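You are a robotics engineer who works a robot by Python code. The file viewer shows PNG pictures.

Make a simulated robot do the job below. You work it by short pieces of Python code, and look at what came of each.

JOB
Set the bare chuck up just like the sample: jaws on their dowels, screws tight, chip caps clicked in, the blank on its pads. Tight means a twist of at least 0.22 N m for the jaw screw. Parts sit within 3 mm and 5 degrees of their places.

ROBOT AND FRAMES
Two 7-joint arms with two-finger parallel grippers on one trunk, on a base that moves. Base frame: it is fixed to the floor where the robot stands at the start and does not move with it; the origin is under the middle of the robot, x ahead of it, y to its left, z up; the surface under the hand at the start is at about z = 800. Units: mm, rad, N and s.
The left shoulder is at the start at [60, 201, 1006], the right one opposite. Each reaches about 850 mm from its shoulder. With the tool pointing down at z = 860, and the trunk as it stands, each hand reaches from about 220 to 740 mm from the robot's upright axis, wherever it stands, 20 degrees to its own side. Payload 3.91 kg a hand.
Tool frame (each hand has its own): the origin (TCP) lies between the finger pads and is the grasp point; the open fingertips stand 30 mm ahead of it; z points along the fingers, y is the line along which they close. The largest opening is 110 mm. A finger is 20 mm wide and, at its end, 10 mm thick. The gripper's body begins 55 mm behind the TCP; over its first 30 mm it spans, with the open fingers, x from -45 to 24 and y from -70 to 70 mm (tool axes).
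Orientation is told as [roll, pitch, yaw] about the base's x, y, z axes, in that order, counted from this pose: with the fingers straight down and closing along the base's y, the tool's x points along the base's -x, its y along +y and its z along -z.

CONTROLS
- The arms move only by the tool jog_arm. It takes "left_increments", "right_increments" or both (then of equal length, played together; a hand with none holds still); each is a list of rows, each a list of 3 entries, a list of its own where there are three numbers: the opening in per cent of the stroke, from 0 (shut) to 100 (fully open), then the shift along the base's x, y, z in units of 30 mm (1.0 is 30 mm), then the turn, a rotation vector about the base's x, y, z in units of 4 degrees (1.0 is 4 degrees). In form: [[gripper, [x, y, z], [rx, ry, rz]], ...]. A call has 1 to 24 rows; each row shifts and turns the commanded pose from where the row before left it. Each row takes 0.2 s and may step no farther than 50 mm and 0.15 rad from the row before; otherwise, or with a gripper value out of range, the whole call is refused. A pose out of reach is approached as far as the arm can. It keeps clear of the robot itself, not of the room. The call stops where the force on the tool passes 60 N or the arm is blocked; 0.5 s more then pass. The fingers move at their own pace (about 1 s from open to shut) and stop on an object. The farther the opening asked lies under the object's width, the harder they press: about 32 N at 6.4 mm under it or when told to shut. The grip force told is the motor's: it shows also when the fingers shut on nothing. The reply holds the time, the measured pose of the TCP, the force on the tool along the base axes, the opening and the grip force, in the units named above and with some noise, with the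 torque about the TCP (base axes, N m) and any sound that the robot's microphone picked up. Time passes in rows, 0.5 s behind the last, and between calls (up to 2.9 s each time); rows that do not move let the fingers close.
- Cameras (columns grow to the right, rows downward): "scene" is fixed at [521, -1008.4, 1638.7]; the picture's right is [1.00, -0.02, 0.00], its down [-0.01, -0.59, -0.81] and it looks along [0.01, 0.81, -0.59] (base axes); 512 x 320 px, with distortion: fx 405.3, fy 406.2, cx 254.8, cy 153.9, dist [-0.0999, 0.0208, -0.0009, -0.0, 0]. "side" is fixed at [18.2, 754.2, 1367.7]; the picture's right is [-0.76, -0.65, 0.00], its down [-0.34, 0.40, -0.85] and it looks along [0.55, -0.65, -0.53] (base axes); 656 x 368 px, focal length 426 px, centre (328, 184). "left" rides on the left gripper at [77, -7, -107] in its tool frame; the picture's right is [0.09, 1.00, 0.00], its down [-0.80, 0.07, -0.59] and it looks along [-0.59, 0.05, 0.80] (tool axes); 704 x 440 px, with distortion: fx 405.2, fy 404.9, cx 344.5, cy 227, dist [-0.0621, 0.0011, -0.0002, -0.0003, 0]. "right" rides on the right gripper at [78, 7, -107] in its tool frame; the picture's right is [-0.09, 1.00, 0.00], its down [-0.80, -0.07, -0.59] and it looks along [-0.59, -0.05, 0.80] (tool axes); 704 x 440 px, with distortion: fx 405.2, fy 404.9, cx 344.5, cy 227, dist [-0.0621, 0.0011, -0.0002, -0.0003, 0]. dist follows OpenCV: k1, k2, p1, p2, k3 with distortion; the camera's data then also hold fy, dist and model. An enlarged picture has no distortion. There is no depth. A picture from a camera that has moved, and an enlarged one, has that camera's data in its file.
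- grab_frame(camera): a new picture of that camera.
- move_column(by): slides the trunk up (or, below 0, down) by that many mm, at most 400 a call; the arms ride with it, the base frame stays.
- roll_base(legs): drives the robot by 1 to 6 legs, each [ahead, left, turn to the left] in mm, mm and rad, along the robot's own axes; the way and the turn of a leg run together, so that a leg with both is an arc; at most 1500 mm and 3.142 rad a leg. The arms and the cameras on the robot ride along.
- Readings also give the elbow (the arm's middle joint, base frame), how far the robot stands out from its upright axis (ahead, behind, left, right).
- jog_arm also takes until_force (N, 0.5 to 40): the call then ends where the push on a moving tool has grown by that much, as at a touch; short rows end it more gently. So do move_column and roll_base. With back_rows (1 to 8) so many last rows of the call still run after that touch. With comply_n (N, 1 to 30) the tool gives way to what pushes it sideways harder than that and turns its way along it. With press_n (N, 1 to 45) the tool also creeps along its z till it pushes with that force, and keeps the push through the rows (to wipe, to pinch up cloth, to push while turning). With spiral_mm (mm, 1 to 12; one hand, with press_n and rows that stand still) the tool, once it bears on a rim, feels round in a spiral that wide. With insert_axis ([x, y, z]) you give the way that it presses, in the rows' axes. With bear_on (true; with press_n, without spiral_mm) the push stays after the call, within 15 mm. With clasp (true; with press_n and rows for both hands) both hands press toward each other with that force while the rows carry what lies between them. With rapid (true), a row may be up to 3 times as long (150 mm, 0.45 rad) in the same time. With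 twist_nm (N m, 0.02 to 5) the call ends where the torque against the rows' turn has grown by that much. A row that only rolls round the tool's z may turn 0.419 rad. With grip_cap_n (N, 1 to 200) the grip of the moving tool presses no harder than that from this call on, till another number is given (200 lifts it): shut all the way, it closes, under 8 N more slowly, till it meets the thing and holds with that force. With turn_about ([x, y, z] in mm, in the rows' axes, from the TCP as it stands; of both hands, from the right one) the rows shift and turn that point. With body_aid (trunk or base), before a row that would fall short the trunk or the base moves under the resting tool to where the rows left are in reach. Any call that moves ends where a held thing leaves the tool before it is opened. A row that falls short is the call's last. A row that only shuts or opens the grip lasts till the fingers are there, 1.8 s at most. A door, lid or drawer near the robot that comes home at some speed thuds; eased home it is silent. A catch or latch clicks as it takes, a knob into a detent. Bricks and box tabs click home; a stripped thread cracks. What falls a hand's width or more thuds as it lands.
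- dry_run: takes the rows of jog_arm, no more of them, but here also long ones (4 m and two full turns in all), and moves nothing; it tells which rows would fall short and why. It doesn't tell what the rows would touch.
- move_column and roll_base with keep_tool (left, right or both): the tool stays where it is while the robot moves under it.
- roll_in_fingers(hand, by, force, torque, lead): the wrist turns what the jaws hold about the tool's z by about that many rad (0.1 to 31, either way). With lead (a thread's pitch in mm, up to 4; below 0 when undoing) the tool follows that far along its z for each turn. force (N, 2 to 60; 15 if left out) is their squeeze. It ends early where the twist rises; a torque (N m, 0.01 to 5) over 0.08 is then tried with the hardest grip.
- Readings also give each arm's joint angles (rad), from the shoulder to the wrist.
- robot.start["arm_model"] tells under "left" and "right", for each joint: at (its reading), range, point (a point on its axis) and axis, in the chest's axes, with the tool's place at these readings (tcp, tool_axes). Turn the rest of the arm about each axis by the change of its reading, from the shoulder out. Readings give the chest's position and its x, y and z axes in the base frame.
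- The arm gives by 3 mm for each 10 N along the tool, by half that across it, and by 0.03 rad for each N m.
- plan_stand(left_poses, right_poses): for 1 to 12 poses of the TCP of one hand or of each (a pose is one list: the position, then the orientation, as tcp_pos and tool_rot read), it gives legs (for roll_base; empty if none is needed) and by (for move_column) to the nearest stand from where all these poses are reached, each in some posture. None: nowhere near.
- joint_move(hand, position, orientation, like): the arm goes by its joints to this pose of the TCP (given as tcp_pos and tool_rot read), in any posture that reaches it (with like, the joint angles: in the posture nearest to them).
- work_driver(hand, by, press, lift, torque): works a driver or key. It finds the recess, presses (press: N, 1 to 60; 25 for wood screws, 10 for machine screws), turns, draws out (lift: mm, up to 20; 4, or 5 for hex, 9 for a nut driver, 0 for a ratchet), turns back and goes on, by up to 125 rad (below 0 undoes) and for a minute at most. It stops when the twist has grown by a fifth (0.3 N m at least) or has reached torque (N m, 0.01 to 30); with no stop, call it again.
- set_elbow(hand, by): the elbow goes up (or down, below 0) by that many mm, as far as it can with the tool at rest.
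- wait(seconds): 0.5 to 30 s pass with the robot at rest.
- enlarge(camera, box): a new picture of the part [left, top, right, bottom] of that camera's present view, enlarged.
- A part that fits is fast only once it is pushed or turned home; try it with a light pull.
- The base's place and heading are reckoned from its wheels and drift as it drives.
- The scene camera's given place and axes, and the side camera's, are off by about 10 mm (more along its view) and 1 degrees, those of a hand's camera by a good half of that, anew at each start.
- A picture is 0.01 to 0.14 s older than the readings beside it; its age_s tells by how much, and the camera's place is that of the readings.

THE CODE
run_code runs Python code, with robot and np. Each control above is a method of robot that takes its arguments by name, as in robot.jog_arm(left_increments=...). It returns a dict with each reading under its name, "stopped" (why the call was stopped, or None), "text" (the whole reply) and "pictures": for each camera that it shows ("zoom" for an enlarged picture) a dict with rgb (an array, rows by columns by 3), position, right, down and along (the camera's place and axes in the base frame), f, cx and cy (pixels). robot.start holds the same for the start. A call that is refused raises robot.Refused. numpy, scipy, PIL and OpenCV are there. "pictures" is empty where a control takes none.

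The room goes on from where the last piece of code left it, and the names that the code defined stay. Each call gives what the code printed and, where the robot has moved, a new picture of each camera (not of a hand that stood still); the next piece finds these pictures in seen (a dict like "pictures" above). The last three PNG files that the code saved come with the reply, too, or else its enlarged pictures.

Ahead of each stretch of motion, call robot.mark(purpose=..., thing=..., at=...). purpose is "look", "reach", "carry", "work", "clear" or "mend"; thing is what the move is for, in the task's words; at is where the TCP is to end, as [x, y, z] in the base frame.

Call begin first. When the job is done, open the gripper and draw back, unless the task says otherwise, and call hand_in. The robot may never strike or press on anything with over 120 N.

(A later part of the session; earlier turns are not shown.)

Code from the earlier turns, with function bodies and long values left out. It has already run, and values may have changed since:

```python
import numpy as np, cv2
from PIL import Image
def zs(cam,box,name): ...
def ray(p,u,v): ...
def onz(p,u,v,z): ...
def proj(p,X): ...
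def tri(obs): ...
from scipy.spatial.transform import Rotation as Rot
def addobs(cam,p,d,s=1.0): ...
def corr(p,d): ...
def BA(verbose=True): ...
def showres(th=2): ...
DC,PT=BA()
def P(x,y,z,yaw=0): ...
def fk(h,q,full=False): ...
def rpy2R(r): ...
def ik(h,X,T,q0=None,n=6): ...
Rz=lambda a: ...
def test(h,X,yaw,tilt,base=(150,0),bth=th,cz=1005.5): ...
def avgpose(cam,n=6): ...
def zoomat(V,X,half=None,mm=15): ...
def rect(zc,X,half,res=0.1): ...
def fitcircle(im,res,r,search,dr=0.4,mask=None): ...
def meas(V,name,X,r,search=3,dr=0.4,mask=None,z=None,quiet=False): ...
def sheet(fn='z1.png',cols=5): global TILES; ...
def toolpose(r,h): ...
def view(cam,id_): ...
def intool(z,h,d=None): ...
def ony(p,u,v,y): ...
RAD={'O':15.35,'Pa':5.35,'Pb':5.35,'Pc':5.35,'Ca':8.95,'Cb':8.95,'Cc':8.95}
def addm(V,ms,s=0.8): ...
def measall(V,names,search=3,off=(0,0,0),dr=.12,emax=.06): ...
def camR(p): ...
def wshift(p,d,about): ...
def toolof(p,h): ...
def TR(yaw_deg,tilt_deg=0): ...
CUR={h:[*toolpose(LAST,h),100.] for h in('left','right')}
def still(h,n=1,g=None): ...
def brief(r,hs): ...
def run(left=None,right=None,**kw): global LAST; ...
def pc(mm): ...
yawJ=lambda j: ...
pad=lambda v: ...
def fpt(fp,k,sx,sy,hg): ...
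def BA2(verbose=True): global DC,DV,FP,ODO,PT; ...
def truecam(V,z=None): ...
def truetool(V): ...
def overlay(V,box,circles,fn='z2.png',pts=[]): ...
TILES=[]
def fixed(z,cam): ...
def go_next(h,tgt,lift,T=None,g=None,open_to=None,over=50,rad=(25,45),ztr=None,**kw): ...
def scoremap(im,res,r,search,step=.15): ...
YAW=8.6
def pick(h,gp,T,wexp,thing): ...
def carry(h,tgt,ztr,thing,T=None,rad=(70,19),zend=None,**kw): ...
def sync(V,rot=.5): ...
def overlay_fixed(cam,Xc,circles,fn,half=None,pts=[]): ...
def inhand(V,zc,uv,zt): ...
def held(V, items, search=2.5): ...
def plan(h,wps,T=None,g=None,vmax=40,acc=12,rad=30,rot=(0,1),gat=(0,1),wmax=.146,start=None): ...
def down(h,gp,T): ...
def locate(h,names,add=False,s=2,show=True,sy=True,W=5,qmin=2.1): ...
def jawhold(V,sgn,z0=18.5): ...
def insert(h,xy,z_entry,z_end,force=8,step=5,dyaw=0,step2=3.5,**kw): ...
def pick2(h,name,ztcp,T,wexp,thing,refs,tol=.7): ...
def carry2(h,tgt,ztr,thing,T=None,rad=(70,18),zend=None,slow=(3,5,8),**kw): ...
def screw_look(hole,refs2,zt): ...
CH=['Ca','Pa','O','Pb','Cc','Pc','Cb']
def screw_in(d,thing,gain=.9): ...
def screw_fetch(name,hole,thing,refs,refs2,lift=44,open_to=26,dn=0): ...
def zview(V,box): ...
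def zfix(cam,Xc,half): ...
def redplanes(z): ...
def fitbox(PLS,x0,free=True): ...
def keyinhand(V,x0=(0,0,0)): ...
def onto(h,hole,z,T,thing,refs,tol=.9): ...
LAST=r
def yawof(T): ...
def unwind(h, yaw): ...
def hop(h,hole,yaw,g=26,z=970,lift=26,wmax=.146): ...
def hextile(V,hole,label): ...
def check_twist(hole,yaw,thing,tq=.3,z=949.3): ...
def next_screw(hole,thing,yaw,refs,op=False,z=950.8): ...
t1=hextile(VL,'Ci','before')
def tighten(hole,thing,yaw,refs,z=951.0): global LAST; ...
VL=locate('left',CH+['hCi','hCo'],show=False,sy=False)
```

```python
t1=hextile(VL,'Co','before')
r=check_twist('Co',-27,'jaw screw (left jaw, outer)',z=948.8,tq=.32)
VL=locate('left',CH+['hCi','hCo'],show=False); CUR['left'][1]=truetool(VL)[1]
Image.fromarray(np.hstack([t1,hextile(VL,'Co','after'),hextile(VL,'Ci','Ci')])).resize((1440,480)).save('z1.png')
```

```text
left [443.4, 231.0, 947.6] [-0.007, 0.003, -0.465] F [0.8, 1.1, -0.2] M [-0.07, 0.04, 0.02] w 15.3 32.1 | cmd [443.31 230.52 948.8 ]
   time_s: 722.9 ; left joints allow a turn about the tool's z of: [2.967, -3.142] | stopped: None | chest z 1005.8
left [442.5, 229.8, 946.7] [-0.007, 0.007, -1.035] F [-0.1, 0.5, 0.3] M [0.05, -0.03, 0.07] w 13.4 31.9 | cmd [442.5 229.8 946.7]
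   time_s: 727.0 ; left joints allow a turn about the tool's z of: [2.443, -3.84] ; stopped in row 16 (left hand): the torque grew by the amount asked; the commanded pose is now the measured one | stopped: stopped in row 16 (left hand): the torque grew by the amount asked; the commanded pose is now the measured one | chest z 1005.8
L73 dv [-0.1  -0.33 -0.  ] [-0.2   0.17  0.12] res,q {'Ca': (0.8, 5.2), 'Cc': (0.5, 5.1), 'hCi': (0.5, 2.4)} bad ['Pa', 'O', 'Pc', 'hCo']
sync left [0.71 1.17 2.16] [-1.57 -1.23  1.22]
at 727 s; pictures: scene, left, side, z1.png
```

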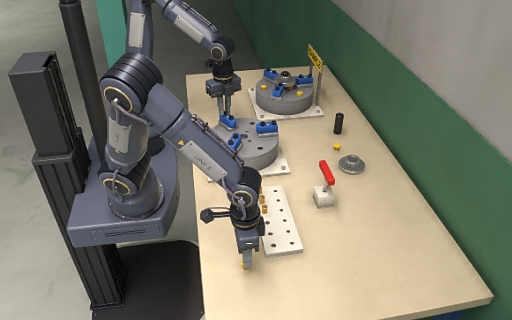

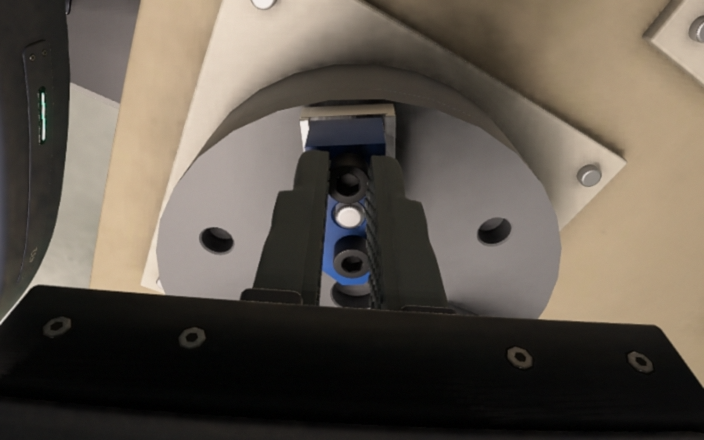

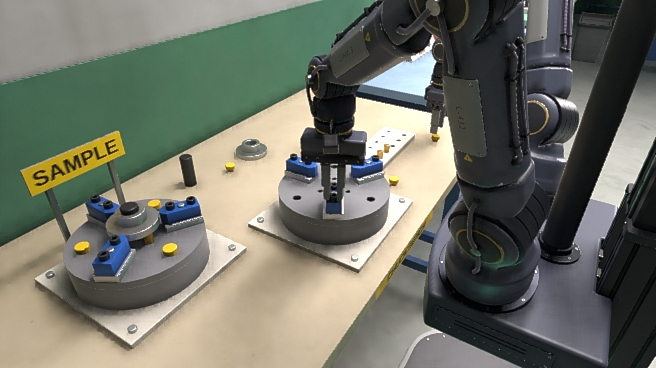

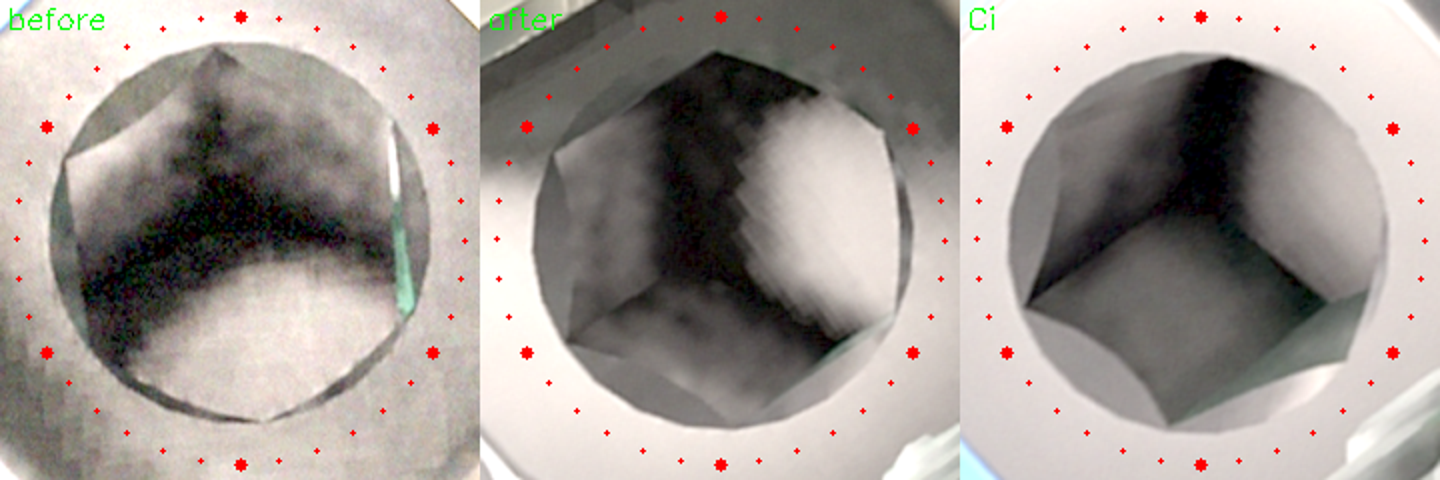

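```python
V=locate('right',['K2','Pd3'],show=False)
rl=still('left',1,pc(26)); CUR['left'][2]=pc(26); rl+=hop('left','Ai',33)+still('left',1,pc(26))
gR=np.r_[PT['K2'][:2],841.5]; rr=down('right',gR,TR(YAW)); rr=still('right',len(rl)-len(rr)-1)+rr+still('right',1)
print(len(rl),robot.dry_run(left_increments=rl,right_increments=rr)['text'])
robot.mark(purpose='reach',thing='jaw screw (far jaw, inner) to check it; right hand: first chip cap',at=np.r_[PT['Ai'][:2],949].round().tolist())
r=run(left=rl,right=rr)
VL=locate('left',CH+['hAi','hAo'],show=False); t1=hextile(VL,'Ai','before')
V=locate('right',['K2','Pd3'],show=False); print(CUR['right'][0],PT['K2'])
e=onto('left','Ai',948.5,TR(33),'jaw screw (far jaw, inner) to check it',CH+['hAi','hAo'],tol=1.3)
robot.mark(purpose='work',thing='jaw screw (far jaw, inner): check that it is tight',at=np.r_[PT['Ai'][:2],949].round().tolist())
r=run(left=still('left',1,0),right=still('right',1,0),grip_cap_n=200)
r=run(left=[[0,[0,0,0],[0,0,-2.2/4]]]*22,twist_nm=.3); CUR['left'][0],CUR['left'][1]=toolpose(r,'left')
VL=locate('left',CH+['hAi','hAo'],show=False); CUR['left'][1]=truetool(VL)[1]
Image.fromarray(np.hstack([t1,hextile(VL,'Ai','after')])).resize((960,480)).save('z1.png')
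```

```text
R74 dv [ 0.43 -0.39 -0.28] [-0.14  0.01  0.07] res,q {'K2': (0.4, 2.9), 'Pd3': (0.3, 4.2)} bad []
sync right [0.56 1.26 1.19] [0.78 4.32 7.63]
14 every row is in reach
left [574.2, 160.0, 969.5] [0.001, -0.001, 0.581] F [0.4, -0.1, -0.2] M [0.0, -0.06, 0.0] w 25.5 0.1 | cmd [573.64 159.66 970.  ]
right [514.4, -337.9, 841.7] [0.003, 0.006, 0.156] F [-0.2, 0.8, 0.0] M [0.01, -0.01, 0.0] w 42.5 0.1 | cmd [ 515.79 -334.79  841.5 ]
   time_s: 731.0 ; left joints allow a turn about the tool's z of: [4.363, -3.142] ; right joints allow a turn about the tool's z of: [4.538, -2.967] | stopped: None | chest z 1005.8
L75 dv [ 0.29 -0.98  0.02] [-0.04 -0.04  0.01] res,q {'Cc': (0.5, 4.5), 'Pc': (0.6, 4.2), 'hAi': (0.0, 2.4)} bad ['hAo']
sync left [ 0.04 -0.64  0.78] [4.16 0.49 4.88]
R76 dv [-0.65 -0.34 -0.37] [-0.01  0.01  0.  ] res,q {'K2': (0.3, 2.7)} bad []
sync right [ 0.38 -0.77  1.11] [1.42 4.13 8.51]
[ 516.17 -335.56  842.61] [ 515.79 -334.79  817.58]
left [571.9, 159.4, 947.1] [0.002, 0.002, 0.574] F [-0.1, -0.2, -0.1] M [0.0, 0.0, -0.03] w 25.5 0.0 | cmd [573.65 159.53 948.9 ]
   time_s: 732.4 ; left joints allow a turn about the tool's z of: [4.363, -3.142] | stopped: None | chest z 1005.8
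L77 dv [0.54 0.09 0.72] [-0.16 -0.02  0.17] res,q {'Cc': (0.0, 4.5), 'Pc': (1.0, 4.2), 'hAi': (1.3, 2.4)} bad ['hAo']
sync left [-0.46  1.24 -0.02] [ 3.59  1.98 -3.78]
  centring [ 0.5  -1.2  -0.38]
left [571.9, 159.2, 947.2] [0.002, 0.002, 0.574] F [-0.2, -1.3, 0.9] M [0.02, -0.01, -0.02] w 25.5 0.1 | cmd [573.62 159.75 948.56]
   time_s: 732.7 ; left joints allow a turn about the tool's z of: [4.363, -3.142] | stopped: None | chest z 1005.8
L78 dv [ 0.51 -0.01  0.19] [-0.2  -0.07  0.16] res,q {'Cc': (0.2, 4.5), 'Pc': (1.0, 4.2), 'hAi': (1.3, 2.4)} bad ['hAo']
sync left [-0.44  0.72 -0.1 ] [ 1.81  0.91 -1.94]
  centring [ 0.51 -0.9   0.05]
left [573.5, 159.1, 946.7] [0.004, 0.002, 0.574] F [0.19, -0.46, 0.03] M [0.11, 0.05, 0.01] w 15.2 32.1 | cmd [573.17 160.47 948.45]
right [514.3, -337.9, 841.9] [0.003, 0.009, 0.159] F [-0.06, 0.05, 0.32] M [-0.02, 0.0, 0.0] w 22.2 32.7 | cmd [ 516.17 -335.56  842.61]
   time_s: 733.7 ; left joints allow a turn about the tool's z of: [4.363, -3.142] ; right joints allow a turn about the tool's z of: [4.538, -2.967] | stopped: None | chest z 1005.8
left [573.8, 159.2, 948.5] [-0.002, 0.002, -0.145] F [-0.4, -2.4, -0.3] M [-0.06, -0.02, 0.03] w 13.6 32.3 | cmd [573.8 159.2 948.5]
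   time_s: 739.1 ; left joints allow a turn about the tool's z of: [3.665, -3.84] ; stopped in row 20 (left hand): the torque grew by the amount asked; the commanded pose is now the measured one | stopped: stopped in row 20 (left hand): the torque grew by the amount asked; the commanded pose is now the measured one | chest z 1005.7
L79 dv [-0.05  0.25 -0.35] [-0.17  0.03 -0.24] res,q {'Pb': (0.7, 4.1), 'Cc': (1.5, 4.1), 'Cb': (1.1, 4.8), 'hAi': (0.6, 2.3), 'hAo': (1.2, 2.2)} bad []
sync left [-0.2   0.43  0.36] [ 1.99 -2.4  -0.14]
at 739 s; pictures: scene, right, left, side, z1.png
```

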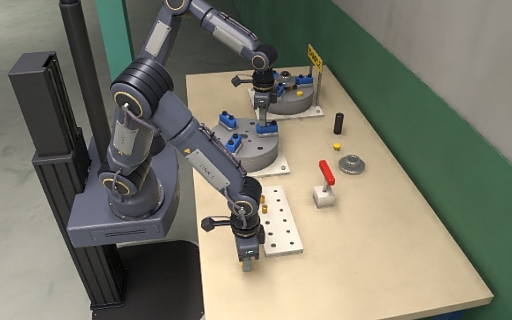

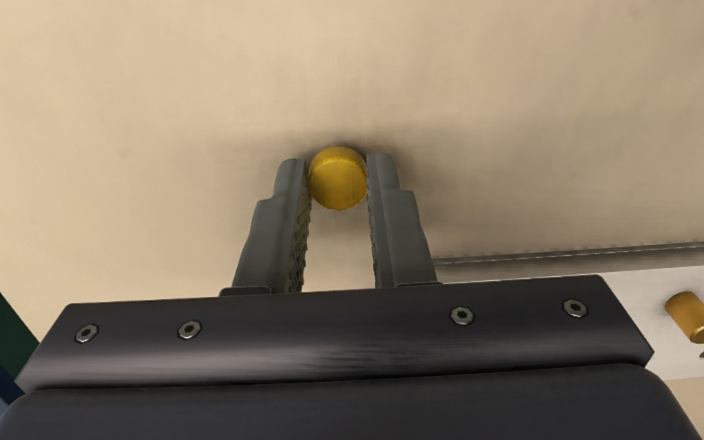

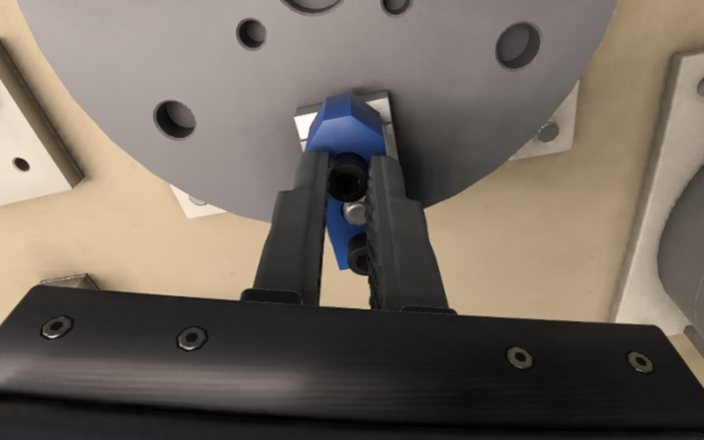

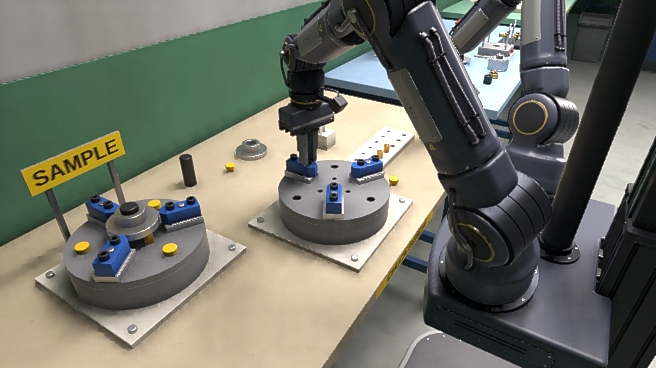

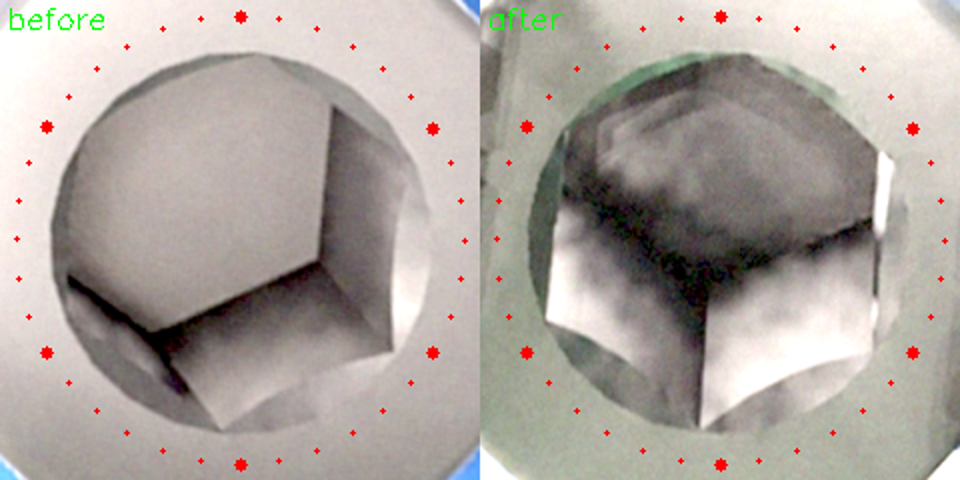

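```python
addm(VL,[]); PT['PIN'][:2]=[860.6,281.7]; PT['BL'][:2]=[870.3,72.6]
print(PT['K3'])
def dr(h,X,T):
    X0,T0,g=CUR[h]; rv=Rot.from_matrix(T@T0.T).as_rotvec()
    return robot.dry_run(**{h+'_increments':[[g,((np.array(X)-X0)/30/4).tolist(),(np.degrees(rv)/4/4).tolist()]]*4})['text'][:230]
def tcp_for(pt,T,p): return np.array(pt)-T@np.array(p,float)
cz=LAST['chest position'][2]
def elbow(h,X,T):
    b=np.array(LAST['chest position']); e,q=ik(h,Rz(-.15)@(np.array(X)-b),Rz(-.15)@T); return round(e,1),q
for tl in(18,22,26,30):
    T=TR(-3,tl); X=tcp_for(PT['K3']-[0,0,5],T,[4,0,30]); print('K3',tl,X,dr('left',X,T),elbow('left',X,T))
for tl in(20,25,30):
    T=TR(5,tl); X=tcp_for(PT['PIN']-[0,0,15],T,[0,0,12]); print('PIN',tl,X,dr('left',X,T),elbow('left',X,T))
for tl in(22,26,30,34):
    T=TR(21,tl); X=tcp_for(PT['BL']-[0,0,12],T,[0,0,28]); print('BL',tl,X,dr('right',X,T),elbow('right',X,T))
```

```text
[839.2  174.15 817.58]
K3 18 [833.74 174.44 842.35] every row is in reach (np.float64(0.0), array([-0.22,  1.32, -0.02,  0.57, -0.36,  1.02,  0.12]))
K3 22 [831.68 174.55 841.89] every row is in reach (np.float64(0.0), array([-0.22,  1.26, -0.03,  0.73, -0.4 ,  0.87,  0.16]))
K3 26 [829.65 174.65 841.3 ] every row is in reach (np.float64(0.0), array([-0.23,  1.21, -0.04,  0.85, -0.43,  0.74,  0.21]))
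K3 30 [827.68 174.76 840.56] every row is in reach (np.float64(0.0), array([-0.23,  1.17, -0.06,  0.95, -0.47,  0.6 ,  0.26]))
PIN 20 [856.51 281.34 875.09] every row is in reach (np.float64(0.0), array([-0.09,  1.36, -0.04,  0.29, -0.32,  1.18,  0.04]))
PIN 25 [855.55 281.26 874.68] every row is in reach (np.float64(0.0), array([-0.09,  1.24, -0.04,  0.55, -0.36,  0.95,  0.1 ]))
PIN 30 [854.62 281.18 874.2 ] every row is in reach (np.float64(0.0), array([-0.1 ,  1.17, -0.05,  0.73, -0.4 ,  0.77,  0.15]))
BL 22 [860.51  68.84 847.89] every row is in reach (np.float64(0.0), array([-0.19,  1.32,  0.13,  0.59, -0.54,  0.97,  0.17]))
BL 26 [858.84  68.2  847.1 ] every row is in reach (np.float64(0.0), array([-0.18,  1.26,  0.12,  0.73, -0.58,  0.83,  0.23]))
BL 30 [857.23  67.58 846.18] every row is in reach (np.float64(0.0), array([-0.17,  1.21,  0.1 ,  0.85, -0.63,  0.69,  0.29]))
BL 34 [855.68  66.99 845.14] every row is in reach (np.float64(0.0), array([-0.18,  1.18,  0.07,  0.95, -0.68,  0.56,  0.36]))
at 739 s; pictures: scene, side
```

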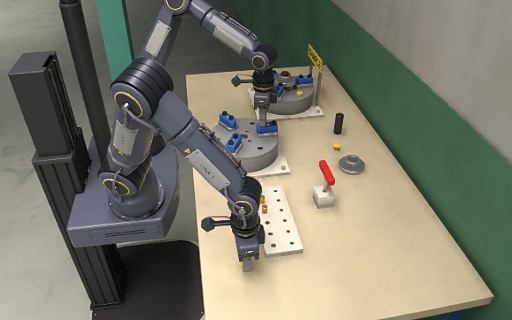

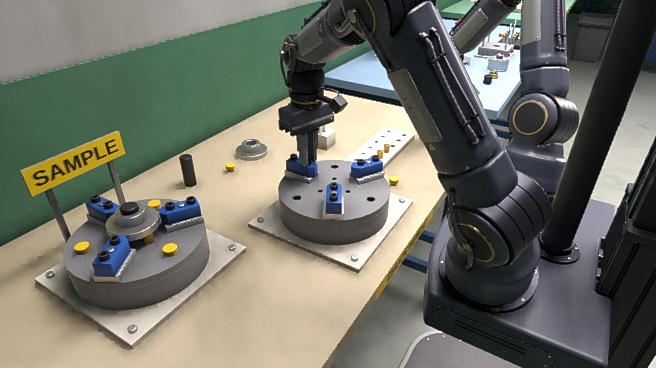

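```python
TK=TR(-3,18); gK=tcp_for(PT['K3']+[0,0,.9]-[0,0,6],TK,[4,0,30]); print(gK)
X=CUR['left'][0]; rl=still('left',1,pc(26)); CUR['left'][2]=pc(26)
rl+=plan('left',[X+[0,0,42],gK+[-15,0,140],gK+[0,0,28]],TK,pc(42),rad=[24,60],rot=(.1,.9),gat=(.2,1))+still('left',1,pc(42))
print(len(rl),robot.dry_run(left_increments=rl)['text'])
robot.mark(purpose='reach',thing='far chip cap',at=gK.round().tolist())
r=run(left=rl)
VL=locate('left',['K3','PIN']); print(CUR['left'][0]-gK)
```

```text
[833.74 174.44 842.25]
15 every row is in reach
left [832.1, 172.8, 869.1] [0.004, -0.313, -0.054] F [0.6, -0.3, -0.1] M [0.01, -0.02, 0.01] w 42.7 0.1 | cmd [833.74 174.44 870.25]
   time_s: 742.5 ; left joints allow a turn about the tool's z of: [3.316, -2.967] | stopped: None | chest z 1006.9
L80 dv [-0.78  0.9  -0.62] [0.04 0.04 0.01] res,q {'K3': (0.5, 2.9)} bad ['PIN']
sync left [-1.17 -2.21 -0.14] [ 3.29  0.75 -1.15]
[-1.17 -2.21 27.86]
at 743 s; pictures: scene, left, side, z1.png
```

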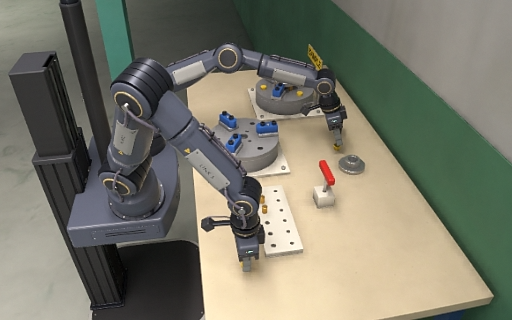

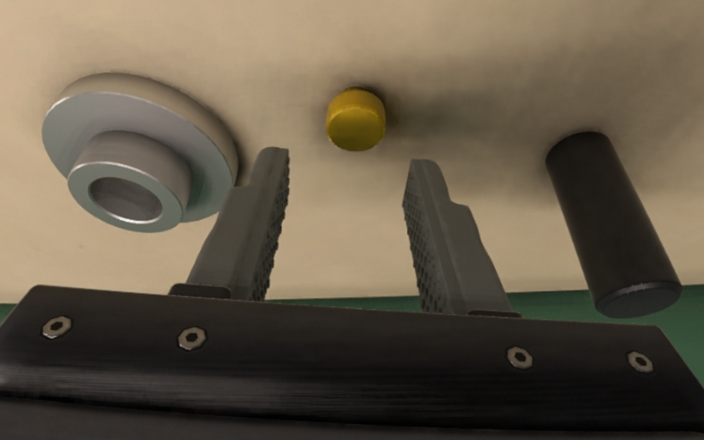

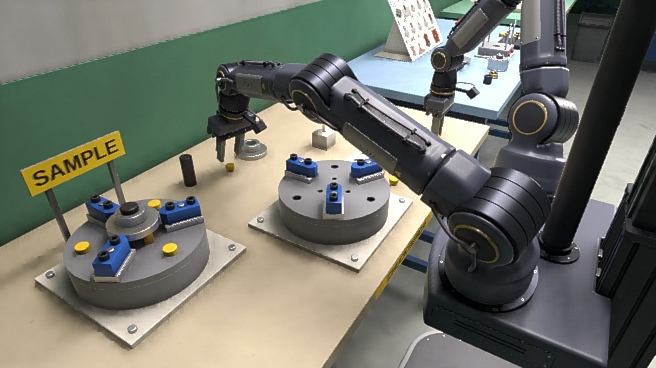

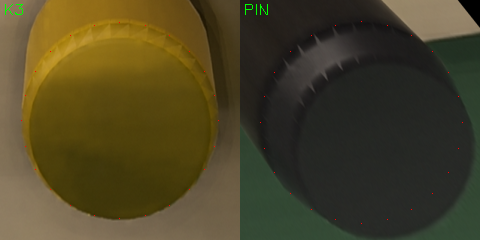

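```python
RAD['BL']=16.33
VL=locate('left',['K3','BL'],show=True)
r=run(left=down('left',gK+[0,.3,0],TK))
VL=locate('left',['K3','BL'],show=False); X,T=truetool(VL); print(X-gK,'cap top centre in tool',T.T@(PT['K3']-X), 'lowest corner z',(X+T@[10,0,30])[2])
overlay_fixed('side',PT['K3'],[],'z2.png');
```

```text
L81 dv [-1.42  0.59 -0.29] [ 0.32  0.08 -0.43] res,q {'K3': (2.1, 2.7), 'BL': (4.0, 4.0)} bad []
sync left [-0.63 -0.31  0.33] [ 1.93  0.41 -1.01]
left [836.2, 177.8, 839.8] [-0.004, -0.316, -0.047] F [-0.2, 0.6, -0.2] M [-0.01, -0.01, 0.02] w 42.7 0.1 | cmd [833.74 174.74 842.25]
   time_s: 743.9 ; left joints allow a turn about the tool's z of: [3.142, -2.967] | stopped: None | chest z 1006.9
L82 dv [-1.77 -0.09 -0.37] [-0.05  0.01 -0.06] res,q {'K3': (0.7, 3.2), 'BL': (0.5, 2.2)} bad []
sync left [ 0.49  1.9  -0.72] [-4.08 -3.79  2.14]
[ 0.49  2.2  -0.72] cap top centre in tool [ 2.66 -2.14 24.35] lowest corner z 809.904284572585
at 744 s; pictures: scene, left, side, z1.png, z2.png
```

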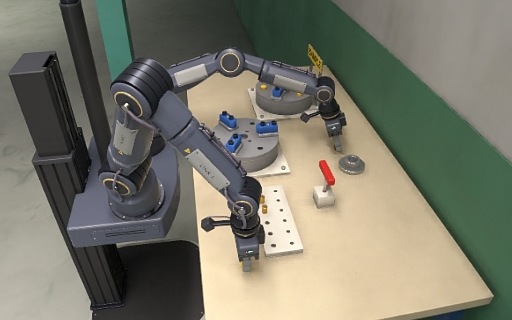

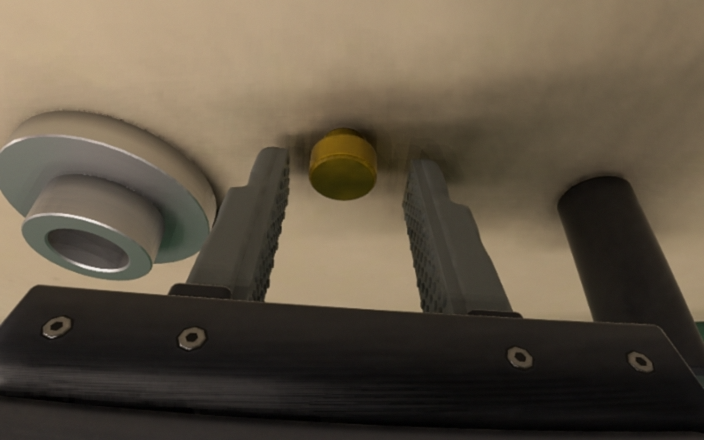

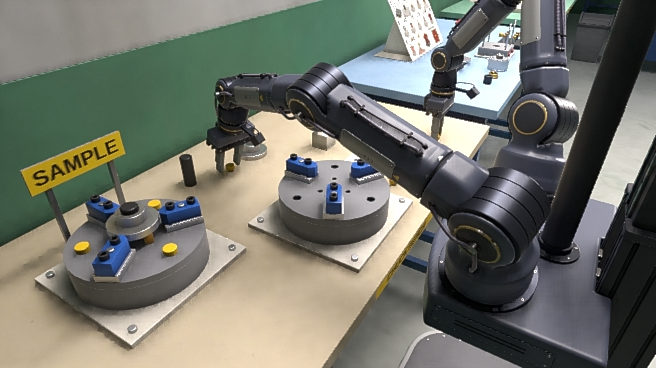

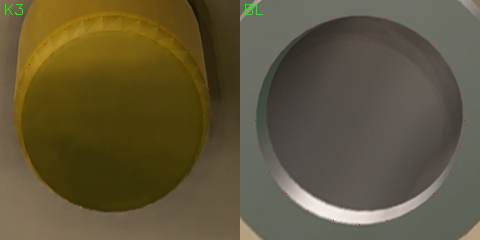

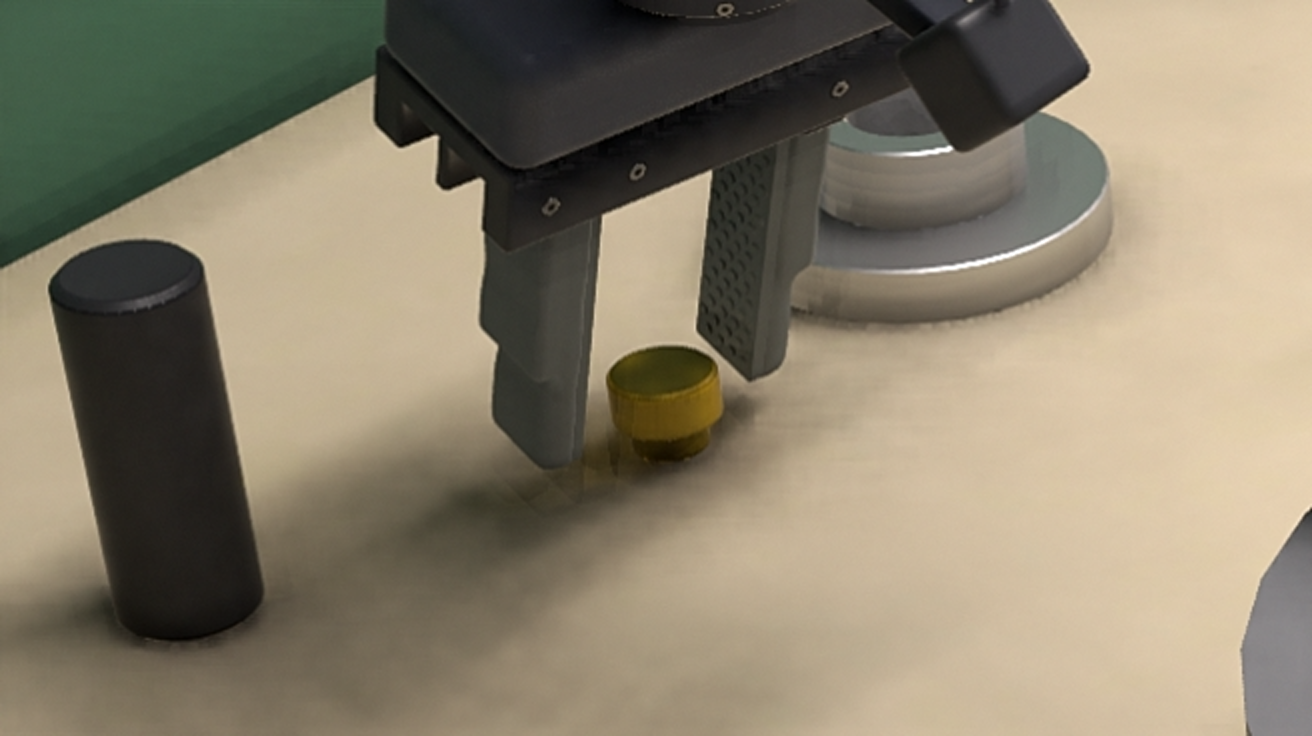

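```python
capT=T.T@(PT['K3']-X); capT[1]=0
r=run(left=[[CUR['left'][2],[0,-1.6/30,.3/30],[0,0,0]]]+still('left',1,0)); assert 20<r['left_gripper_width']<25
tg=tcp_for(np.r_[PT['Cc'][:2],902],TK,capT)
r=carry2('left',tg,(965,975),'far chip cap',T=TK,rad=(80,35),zend=tg[2]-17,slow=(4,))
def held2(V,p,r_,name='held',search=3,mask=None,dr=.15):
    h=V['cam']; Xn,Tn=toolof(V,h); m=meas(V,name,Xn+Tn@np.array(p,float),r_,search=search,dr=dr,quiet=True,mask=mask)
    q=Tn.T@(m['C']-Xn); print(' held',name,q,'r %.2f e %.3f'%(m['r'],m['e'])); return q,m['r']
VL=locate('left',CH+['hAi','hAo','hCi','hBi'],show=False); X,T=truetool(VL)
cq,rr_=held2(VL,capT,12); sheet('z1.png'); print(X+T@cq,PT['Cc'])
C=X+T@cq
zc=overlay(VL,[260,95,440,215],[(C,12,(255,0,0)),(C-[0,0,17],8.5,(255,0,0)),(PT['Cc'],8.95,(0,255,0))])
overlay_fixed('side',PT['Cc']+[0,0,10],[(C,12,(255,0,0)),(C-[0,0,17],8.5,(255,0,0)),(PT['Cc'],8.95,(0,255,0))],'z3.png');
```

```text
left [836.1, 174.0, 840.1] [-0.005, -0.313, -0.047] F [0.2, -0.7, -0.2] M [-0.01, -0.02, -0.03] w 22.3 32.0 | cmd [834.22 175.04 841.83]
   time_s: 745.3 ; left joints allow a turn about the tool's z of: [3.142, -2.967] | stopped: None | chest z 1006.9
left [536.8, 232.8, 924.5] [-0.005, -0.313, -0.047] F [-0.5, -0.3, 0.4] M [0.01, -0.03, -0.03] w 22.3 32.1 | cmd [535.22 231.88 925.98]
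   time_s: 749.1 ; left joints allow a turn about the tool's z of: [3.665, -4.014] | stopped: None | chest z 1007.2
L83 dv [-0.32  0.03  0.58] [ 0.26  0.09 -0.56] res,q {'O': (0.1, 2.9), 'Pb': (0.7, 6.6), 'Cc': (1.4, 2.3), 'Pc': (0.5, 5.9), 'Cb': (1.5, 4.0), 'hAi': (0.5, 3.7)} bad ['hAo']
sync left [ 1.25  1.19 -1.22] [-3.89  0.21  2.72]
 held held [ 2.57 -0.09 24.38] r 12.13 e 0.050
[541.55 232.62 900.78] [540.21 231.62 874.97]
at 749 s; pictures: scene, left, side, z1.png, z2.png, z3.png
```

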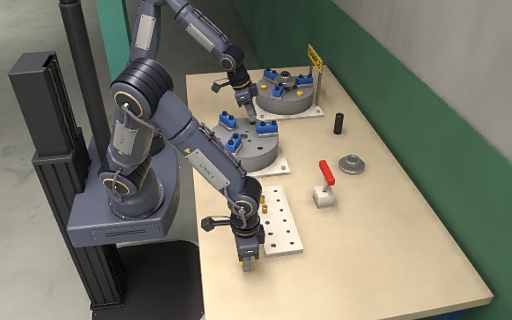

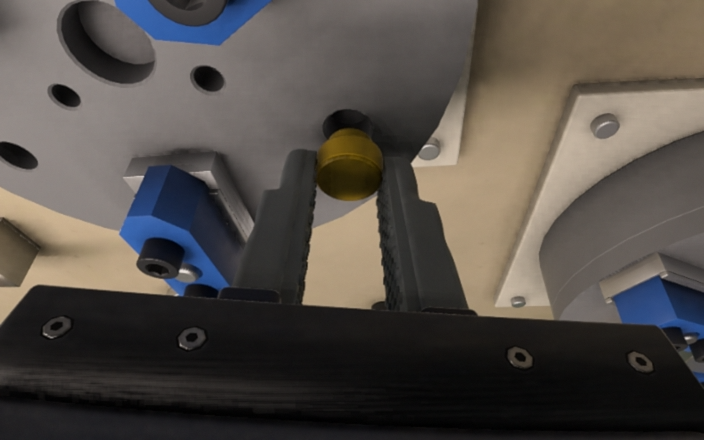

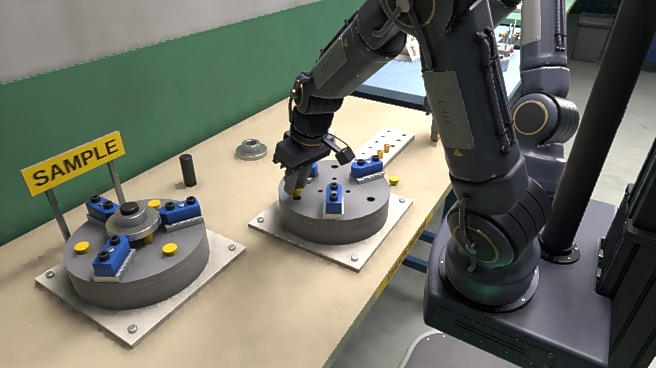

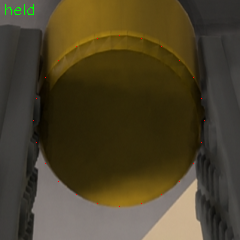

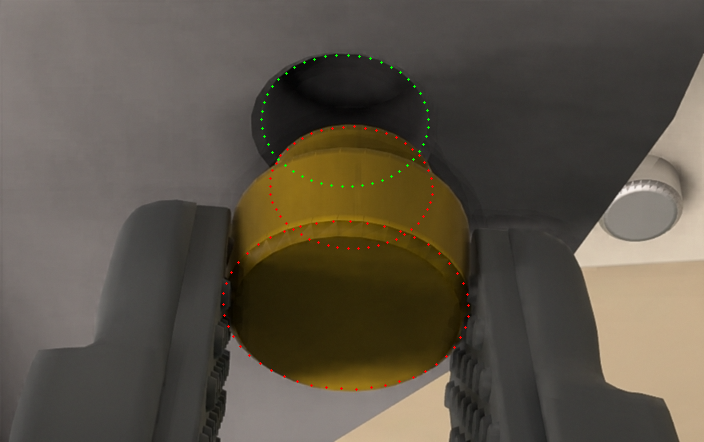

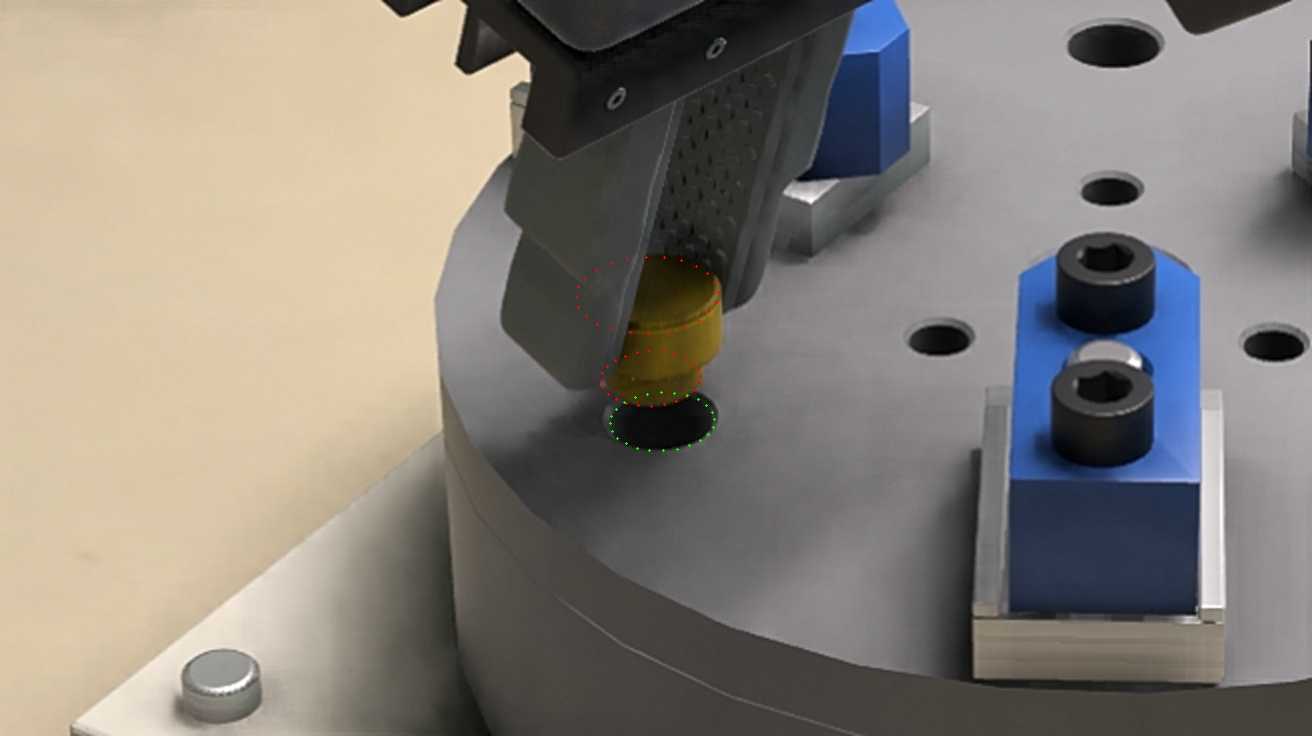

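```python
off=T@cq
robot.mark(purpose='work',thing='far chip cap (press until it clicks)',at=np.r_[PT['Cc'][:2]-off[:2],909].round().tolist())
r=insert('left',PT['Cc'][:2]-off[:2]+[.3,.15],918.5,902,force=22,step=2.5,step2=2)
VL=locate('left',CH+['hAi'],show=False,sy=False); X,T=truetool(VL); cq2,_=held2(VL,cq,12); TILES.clear(); print(X,X+T@cq2)
overlay_fixed('side',PT['Cc']+[0,0,10],[(np.r_[PT['Cc'][:2],885.2],12,(0,255,0))],'z3.png');
```

```text
left [537.2, 232.7, 908.2] [-0.006, -0.318, -0.049] F [1.0, 2.2, 12.4] M [0.01, 0.06, -0.03] w 22.3 32.0 | cmd [535.43 232.21 902.  ]
   time_s: 752.0 ; left joints allow a turn about the tool's z of: [3.84, -4.014] ; heard: snap | stopped: None | chest z 1007.3
L84 dv [ 0.48 -0.27  0.06] [-0.08 -0.02  0.2 ] res,q {'O': (0.4, 3.4), 'Pb': (0.8, 6.2), 'Pc': (0.8, 5.4)} bad ['Cc', 'hAi']
 held held [ 2.58 -0.08 24.37] r 12.15 e 0.044
[536.3 231.8 909.1] [541.46 231.42 885.14]
at 752 s; pictures: scene, left, side, z3.png
```

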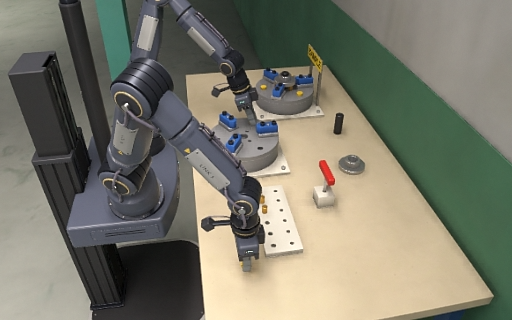

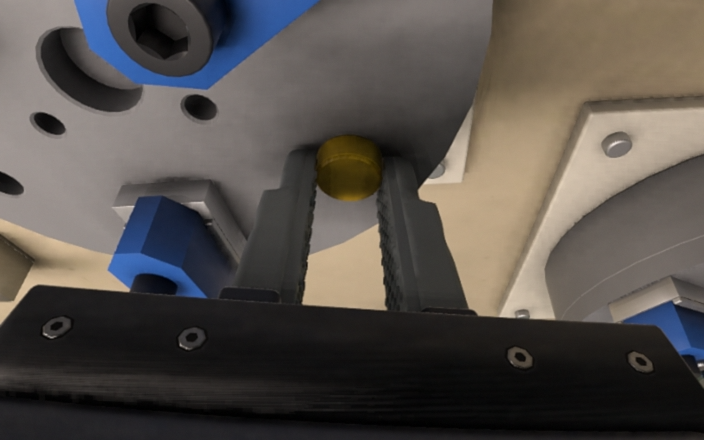

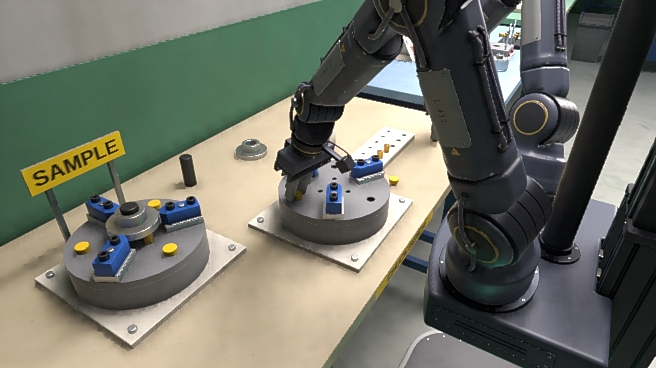

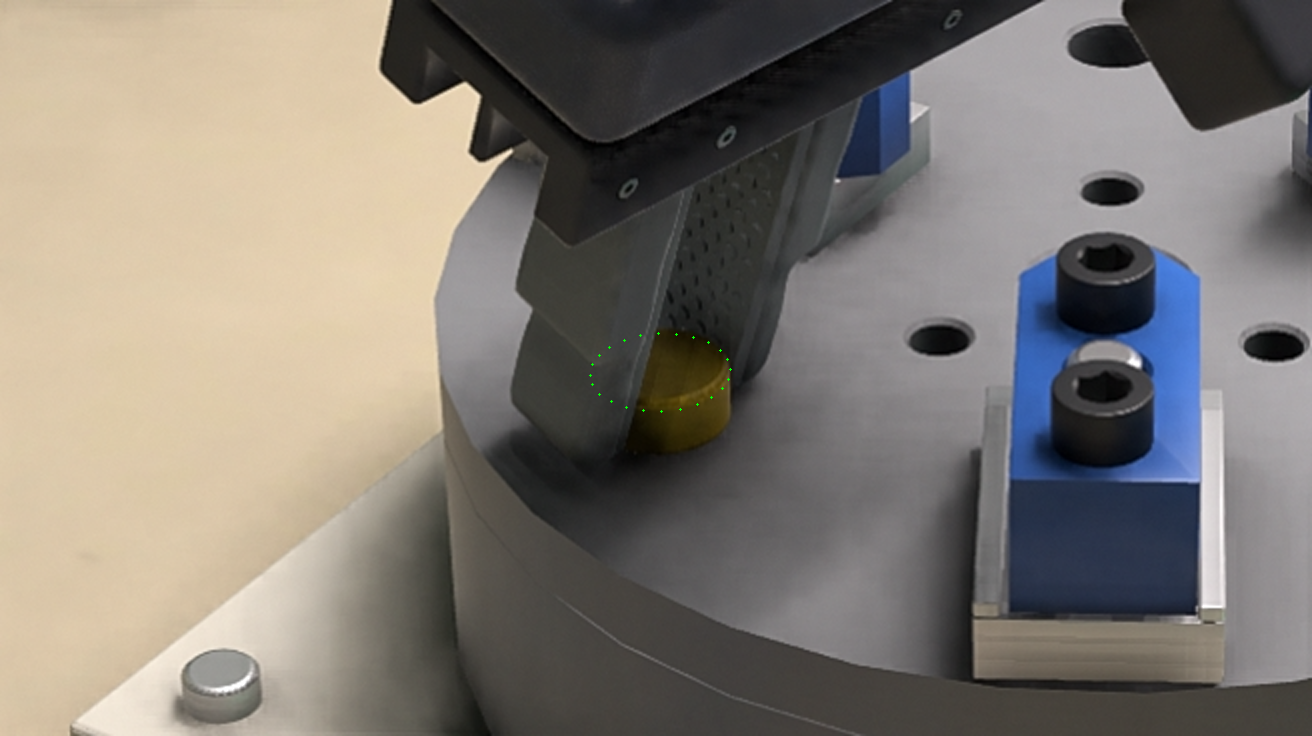

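```python
def lightpull(h,thing,up,n=4):
    robot.mark(purpose='work',thing=thing+' (light pull to check)',at=(CUR[h][0]+[0,0,up]).round().tolist())
    z0=LAST[h+'_tcp_pos'][2]
    r=run(**{h:[[0,[0,0,up/n/30],[0,0,0]]]*n+still(h,2)}); print('  rose',r[h+'_tcp_pos'][2]-z0); return r
r=lightpull('left','far chip cap',8.6)
VL=locate('left',CH+['hAi'],show=False,sy=False); X,T=truetool(VL); cq2,_=held2(VL,cq,12); TILES.clear(); print(X,X+T@cq2)
```

```text
left [536.0, 231.5, 912.2] [0.0, -0.316, -0.052] F [2.2, 2.0, -0.52] M [0.05, -0.06, 0.02] w 22.3 31.9 | cmd [535.43 232.21 910.6 ]
   time_s: 753.3 ; left joints allow a turn about the tool's z of: [3.84, -4.014] ; heard: pop | stopped: None | chest z 1007.2
  rose 4.0
L85 dv [ 0.19 -0.75  0.13] [-0.01  0.    0.03] res,q {'O': (0.2, 3.1), 'Pb': (0.2, 6.4), 'Pc': (0.4, 5.3)} bad ['Cc', 'hAi']
 held held [ 2.58 -0.06 24.37] r 12.12 e 0.044
[535.56 231.37 912.41] [540.65 231.05 888.44]
at 753 s; pictures: scene, left, side, 1016_zoom.png, 1017_zoom.png, 1018_zoom.png
```

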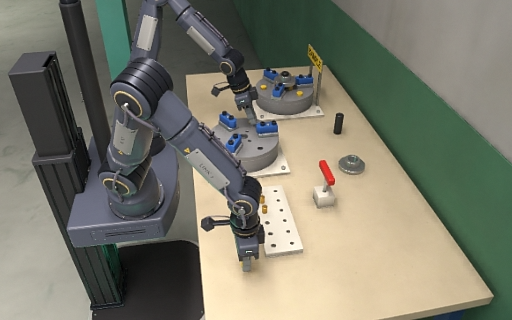

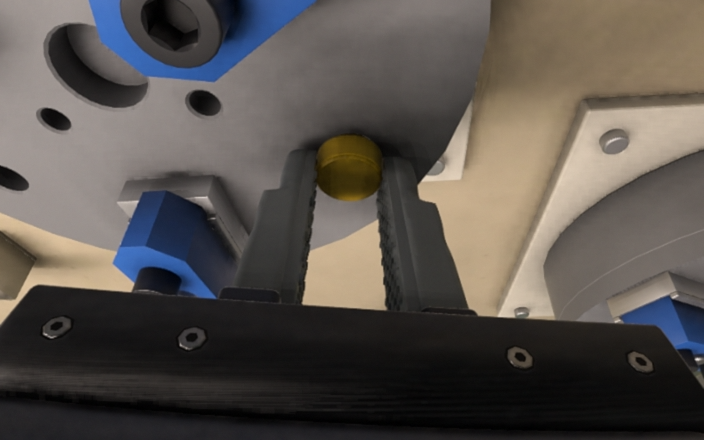

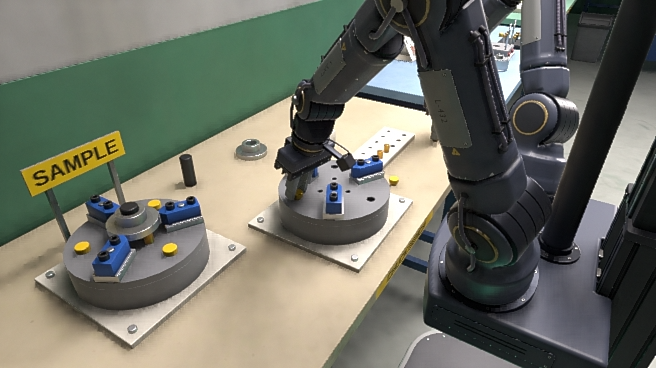

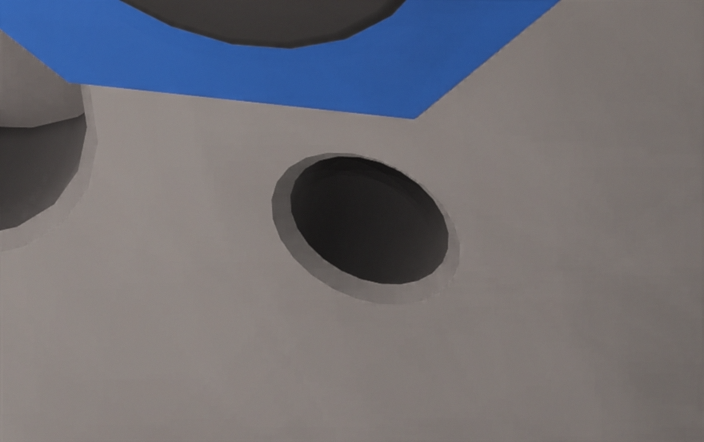

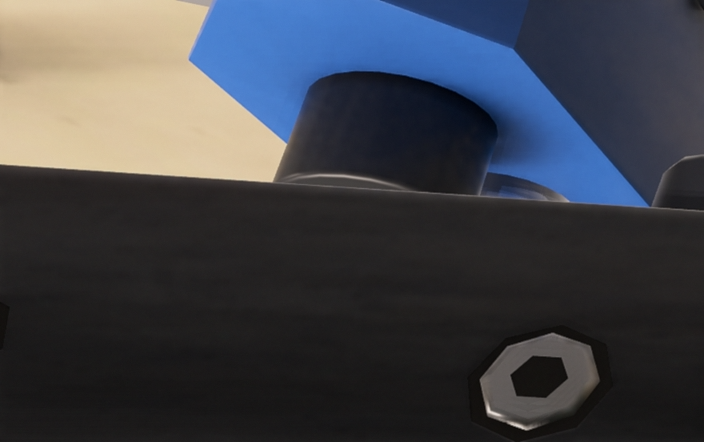

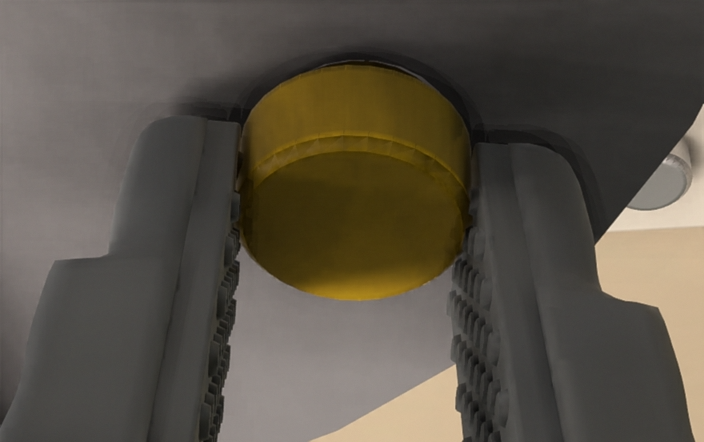

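```python
robot.mark(purpose='mend',thing='far chip cap (press it home again)',at=[535,232,909])
r=run(left=[[0,[0,0,-1.7/30],[0,0,0]]]*5+still('left',2),until_force=22)
VL=locate('left',['O','Pb','Pc'],show=False,sy=False); print(truetool(VL)[0]); zs('left',[260,95,440,215],'z1.png');
```

```text
left [536.3, 232.6, 908.4] [-0.001, -0.316, -0.051] F [-0.04, 0.62, 11.51] M [0.08, 0.04, -0.03] w 22.3 32.0 | cmd [535.43 232.21 902.1 ]
   time_s: 754.9 ; left joints allow a turn about the tool's z of: [3.84, -4.014] ; heard: snap | stopped: None | chest z 1009.3
L86 dv [0.5  0.14 0.69] [-0.06 -0.01  0.01] res,q {'Pb': (0.2, 6.1), 'Pc': (0.2, 5.3)} bad ['O']
[536.27 231.79 908.96]
at 755 s; pictures: scene, left, side, z1.png
```

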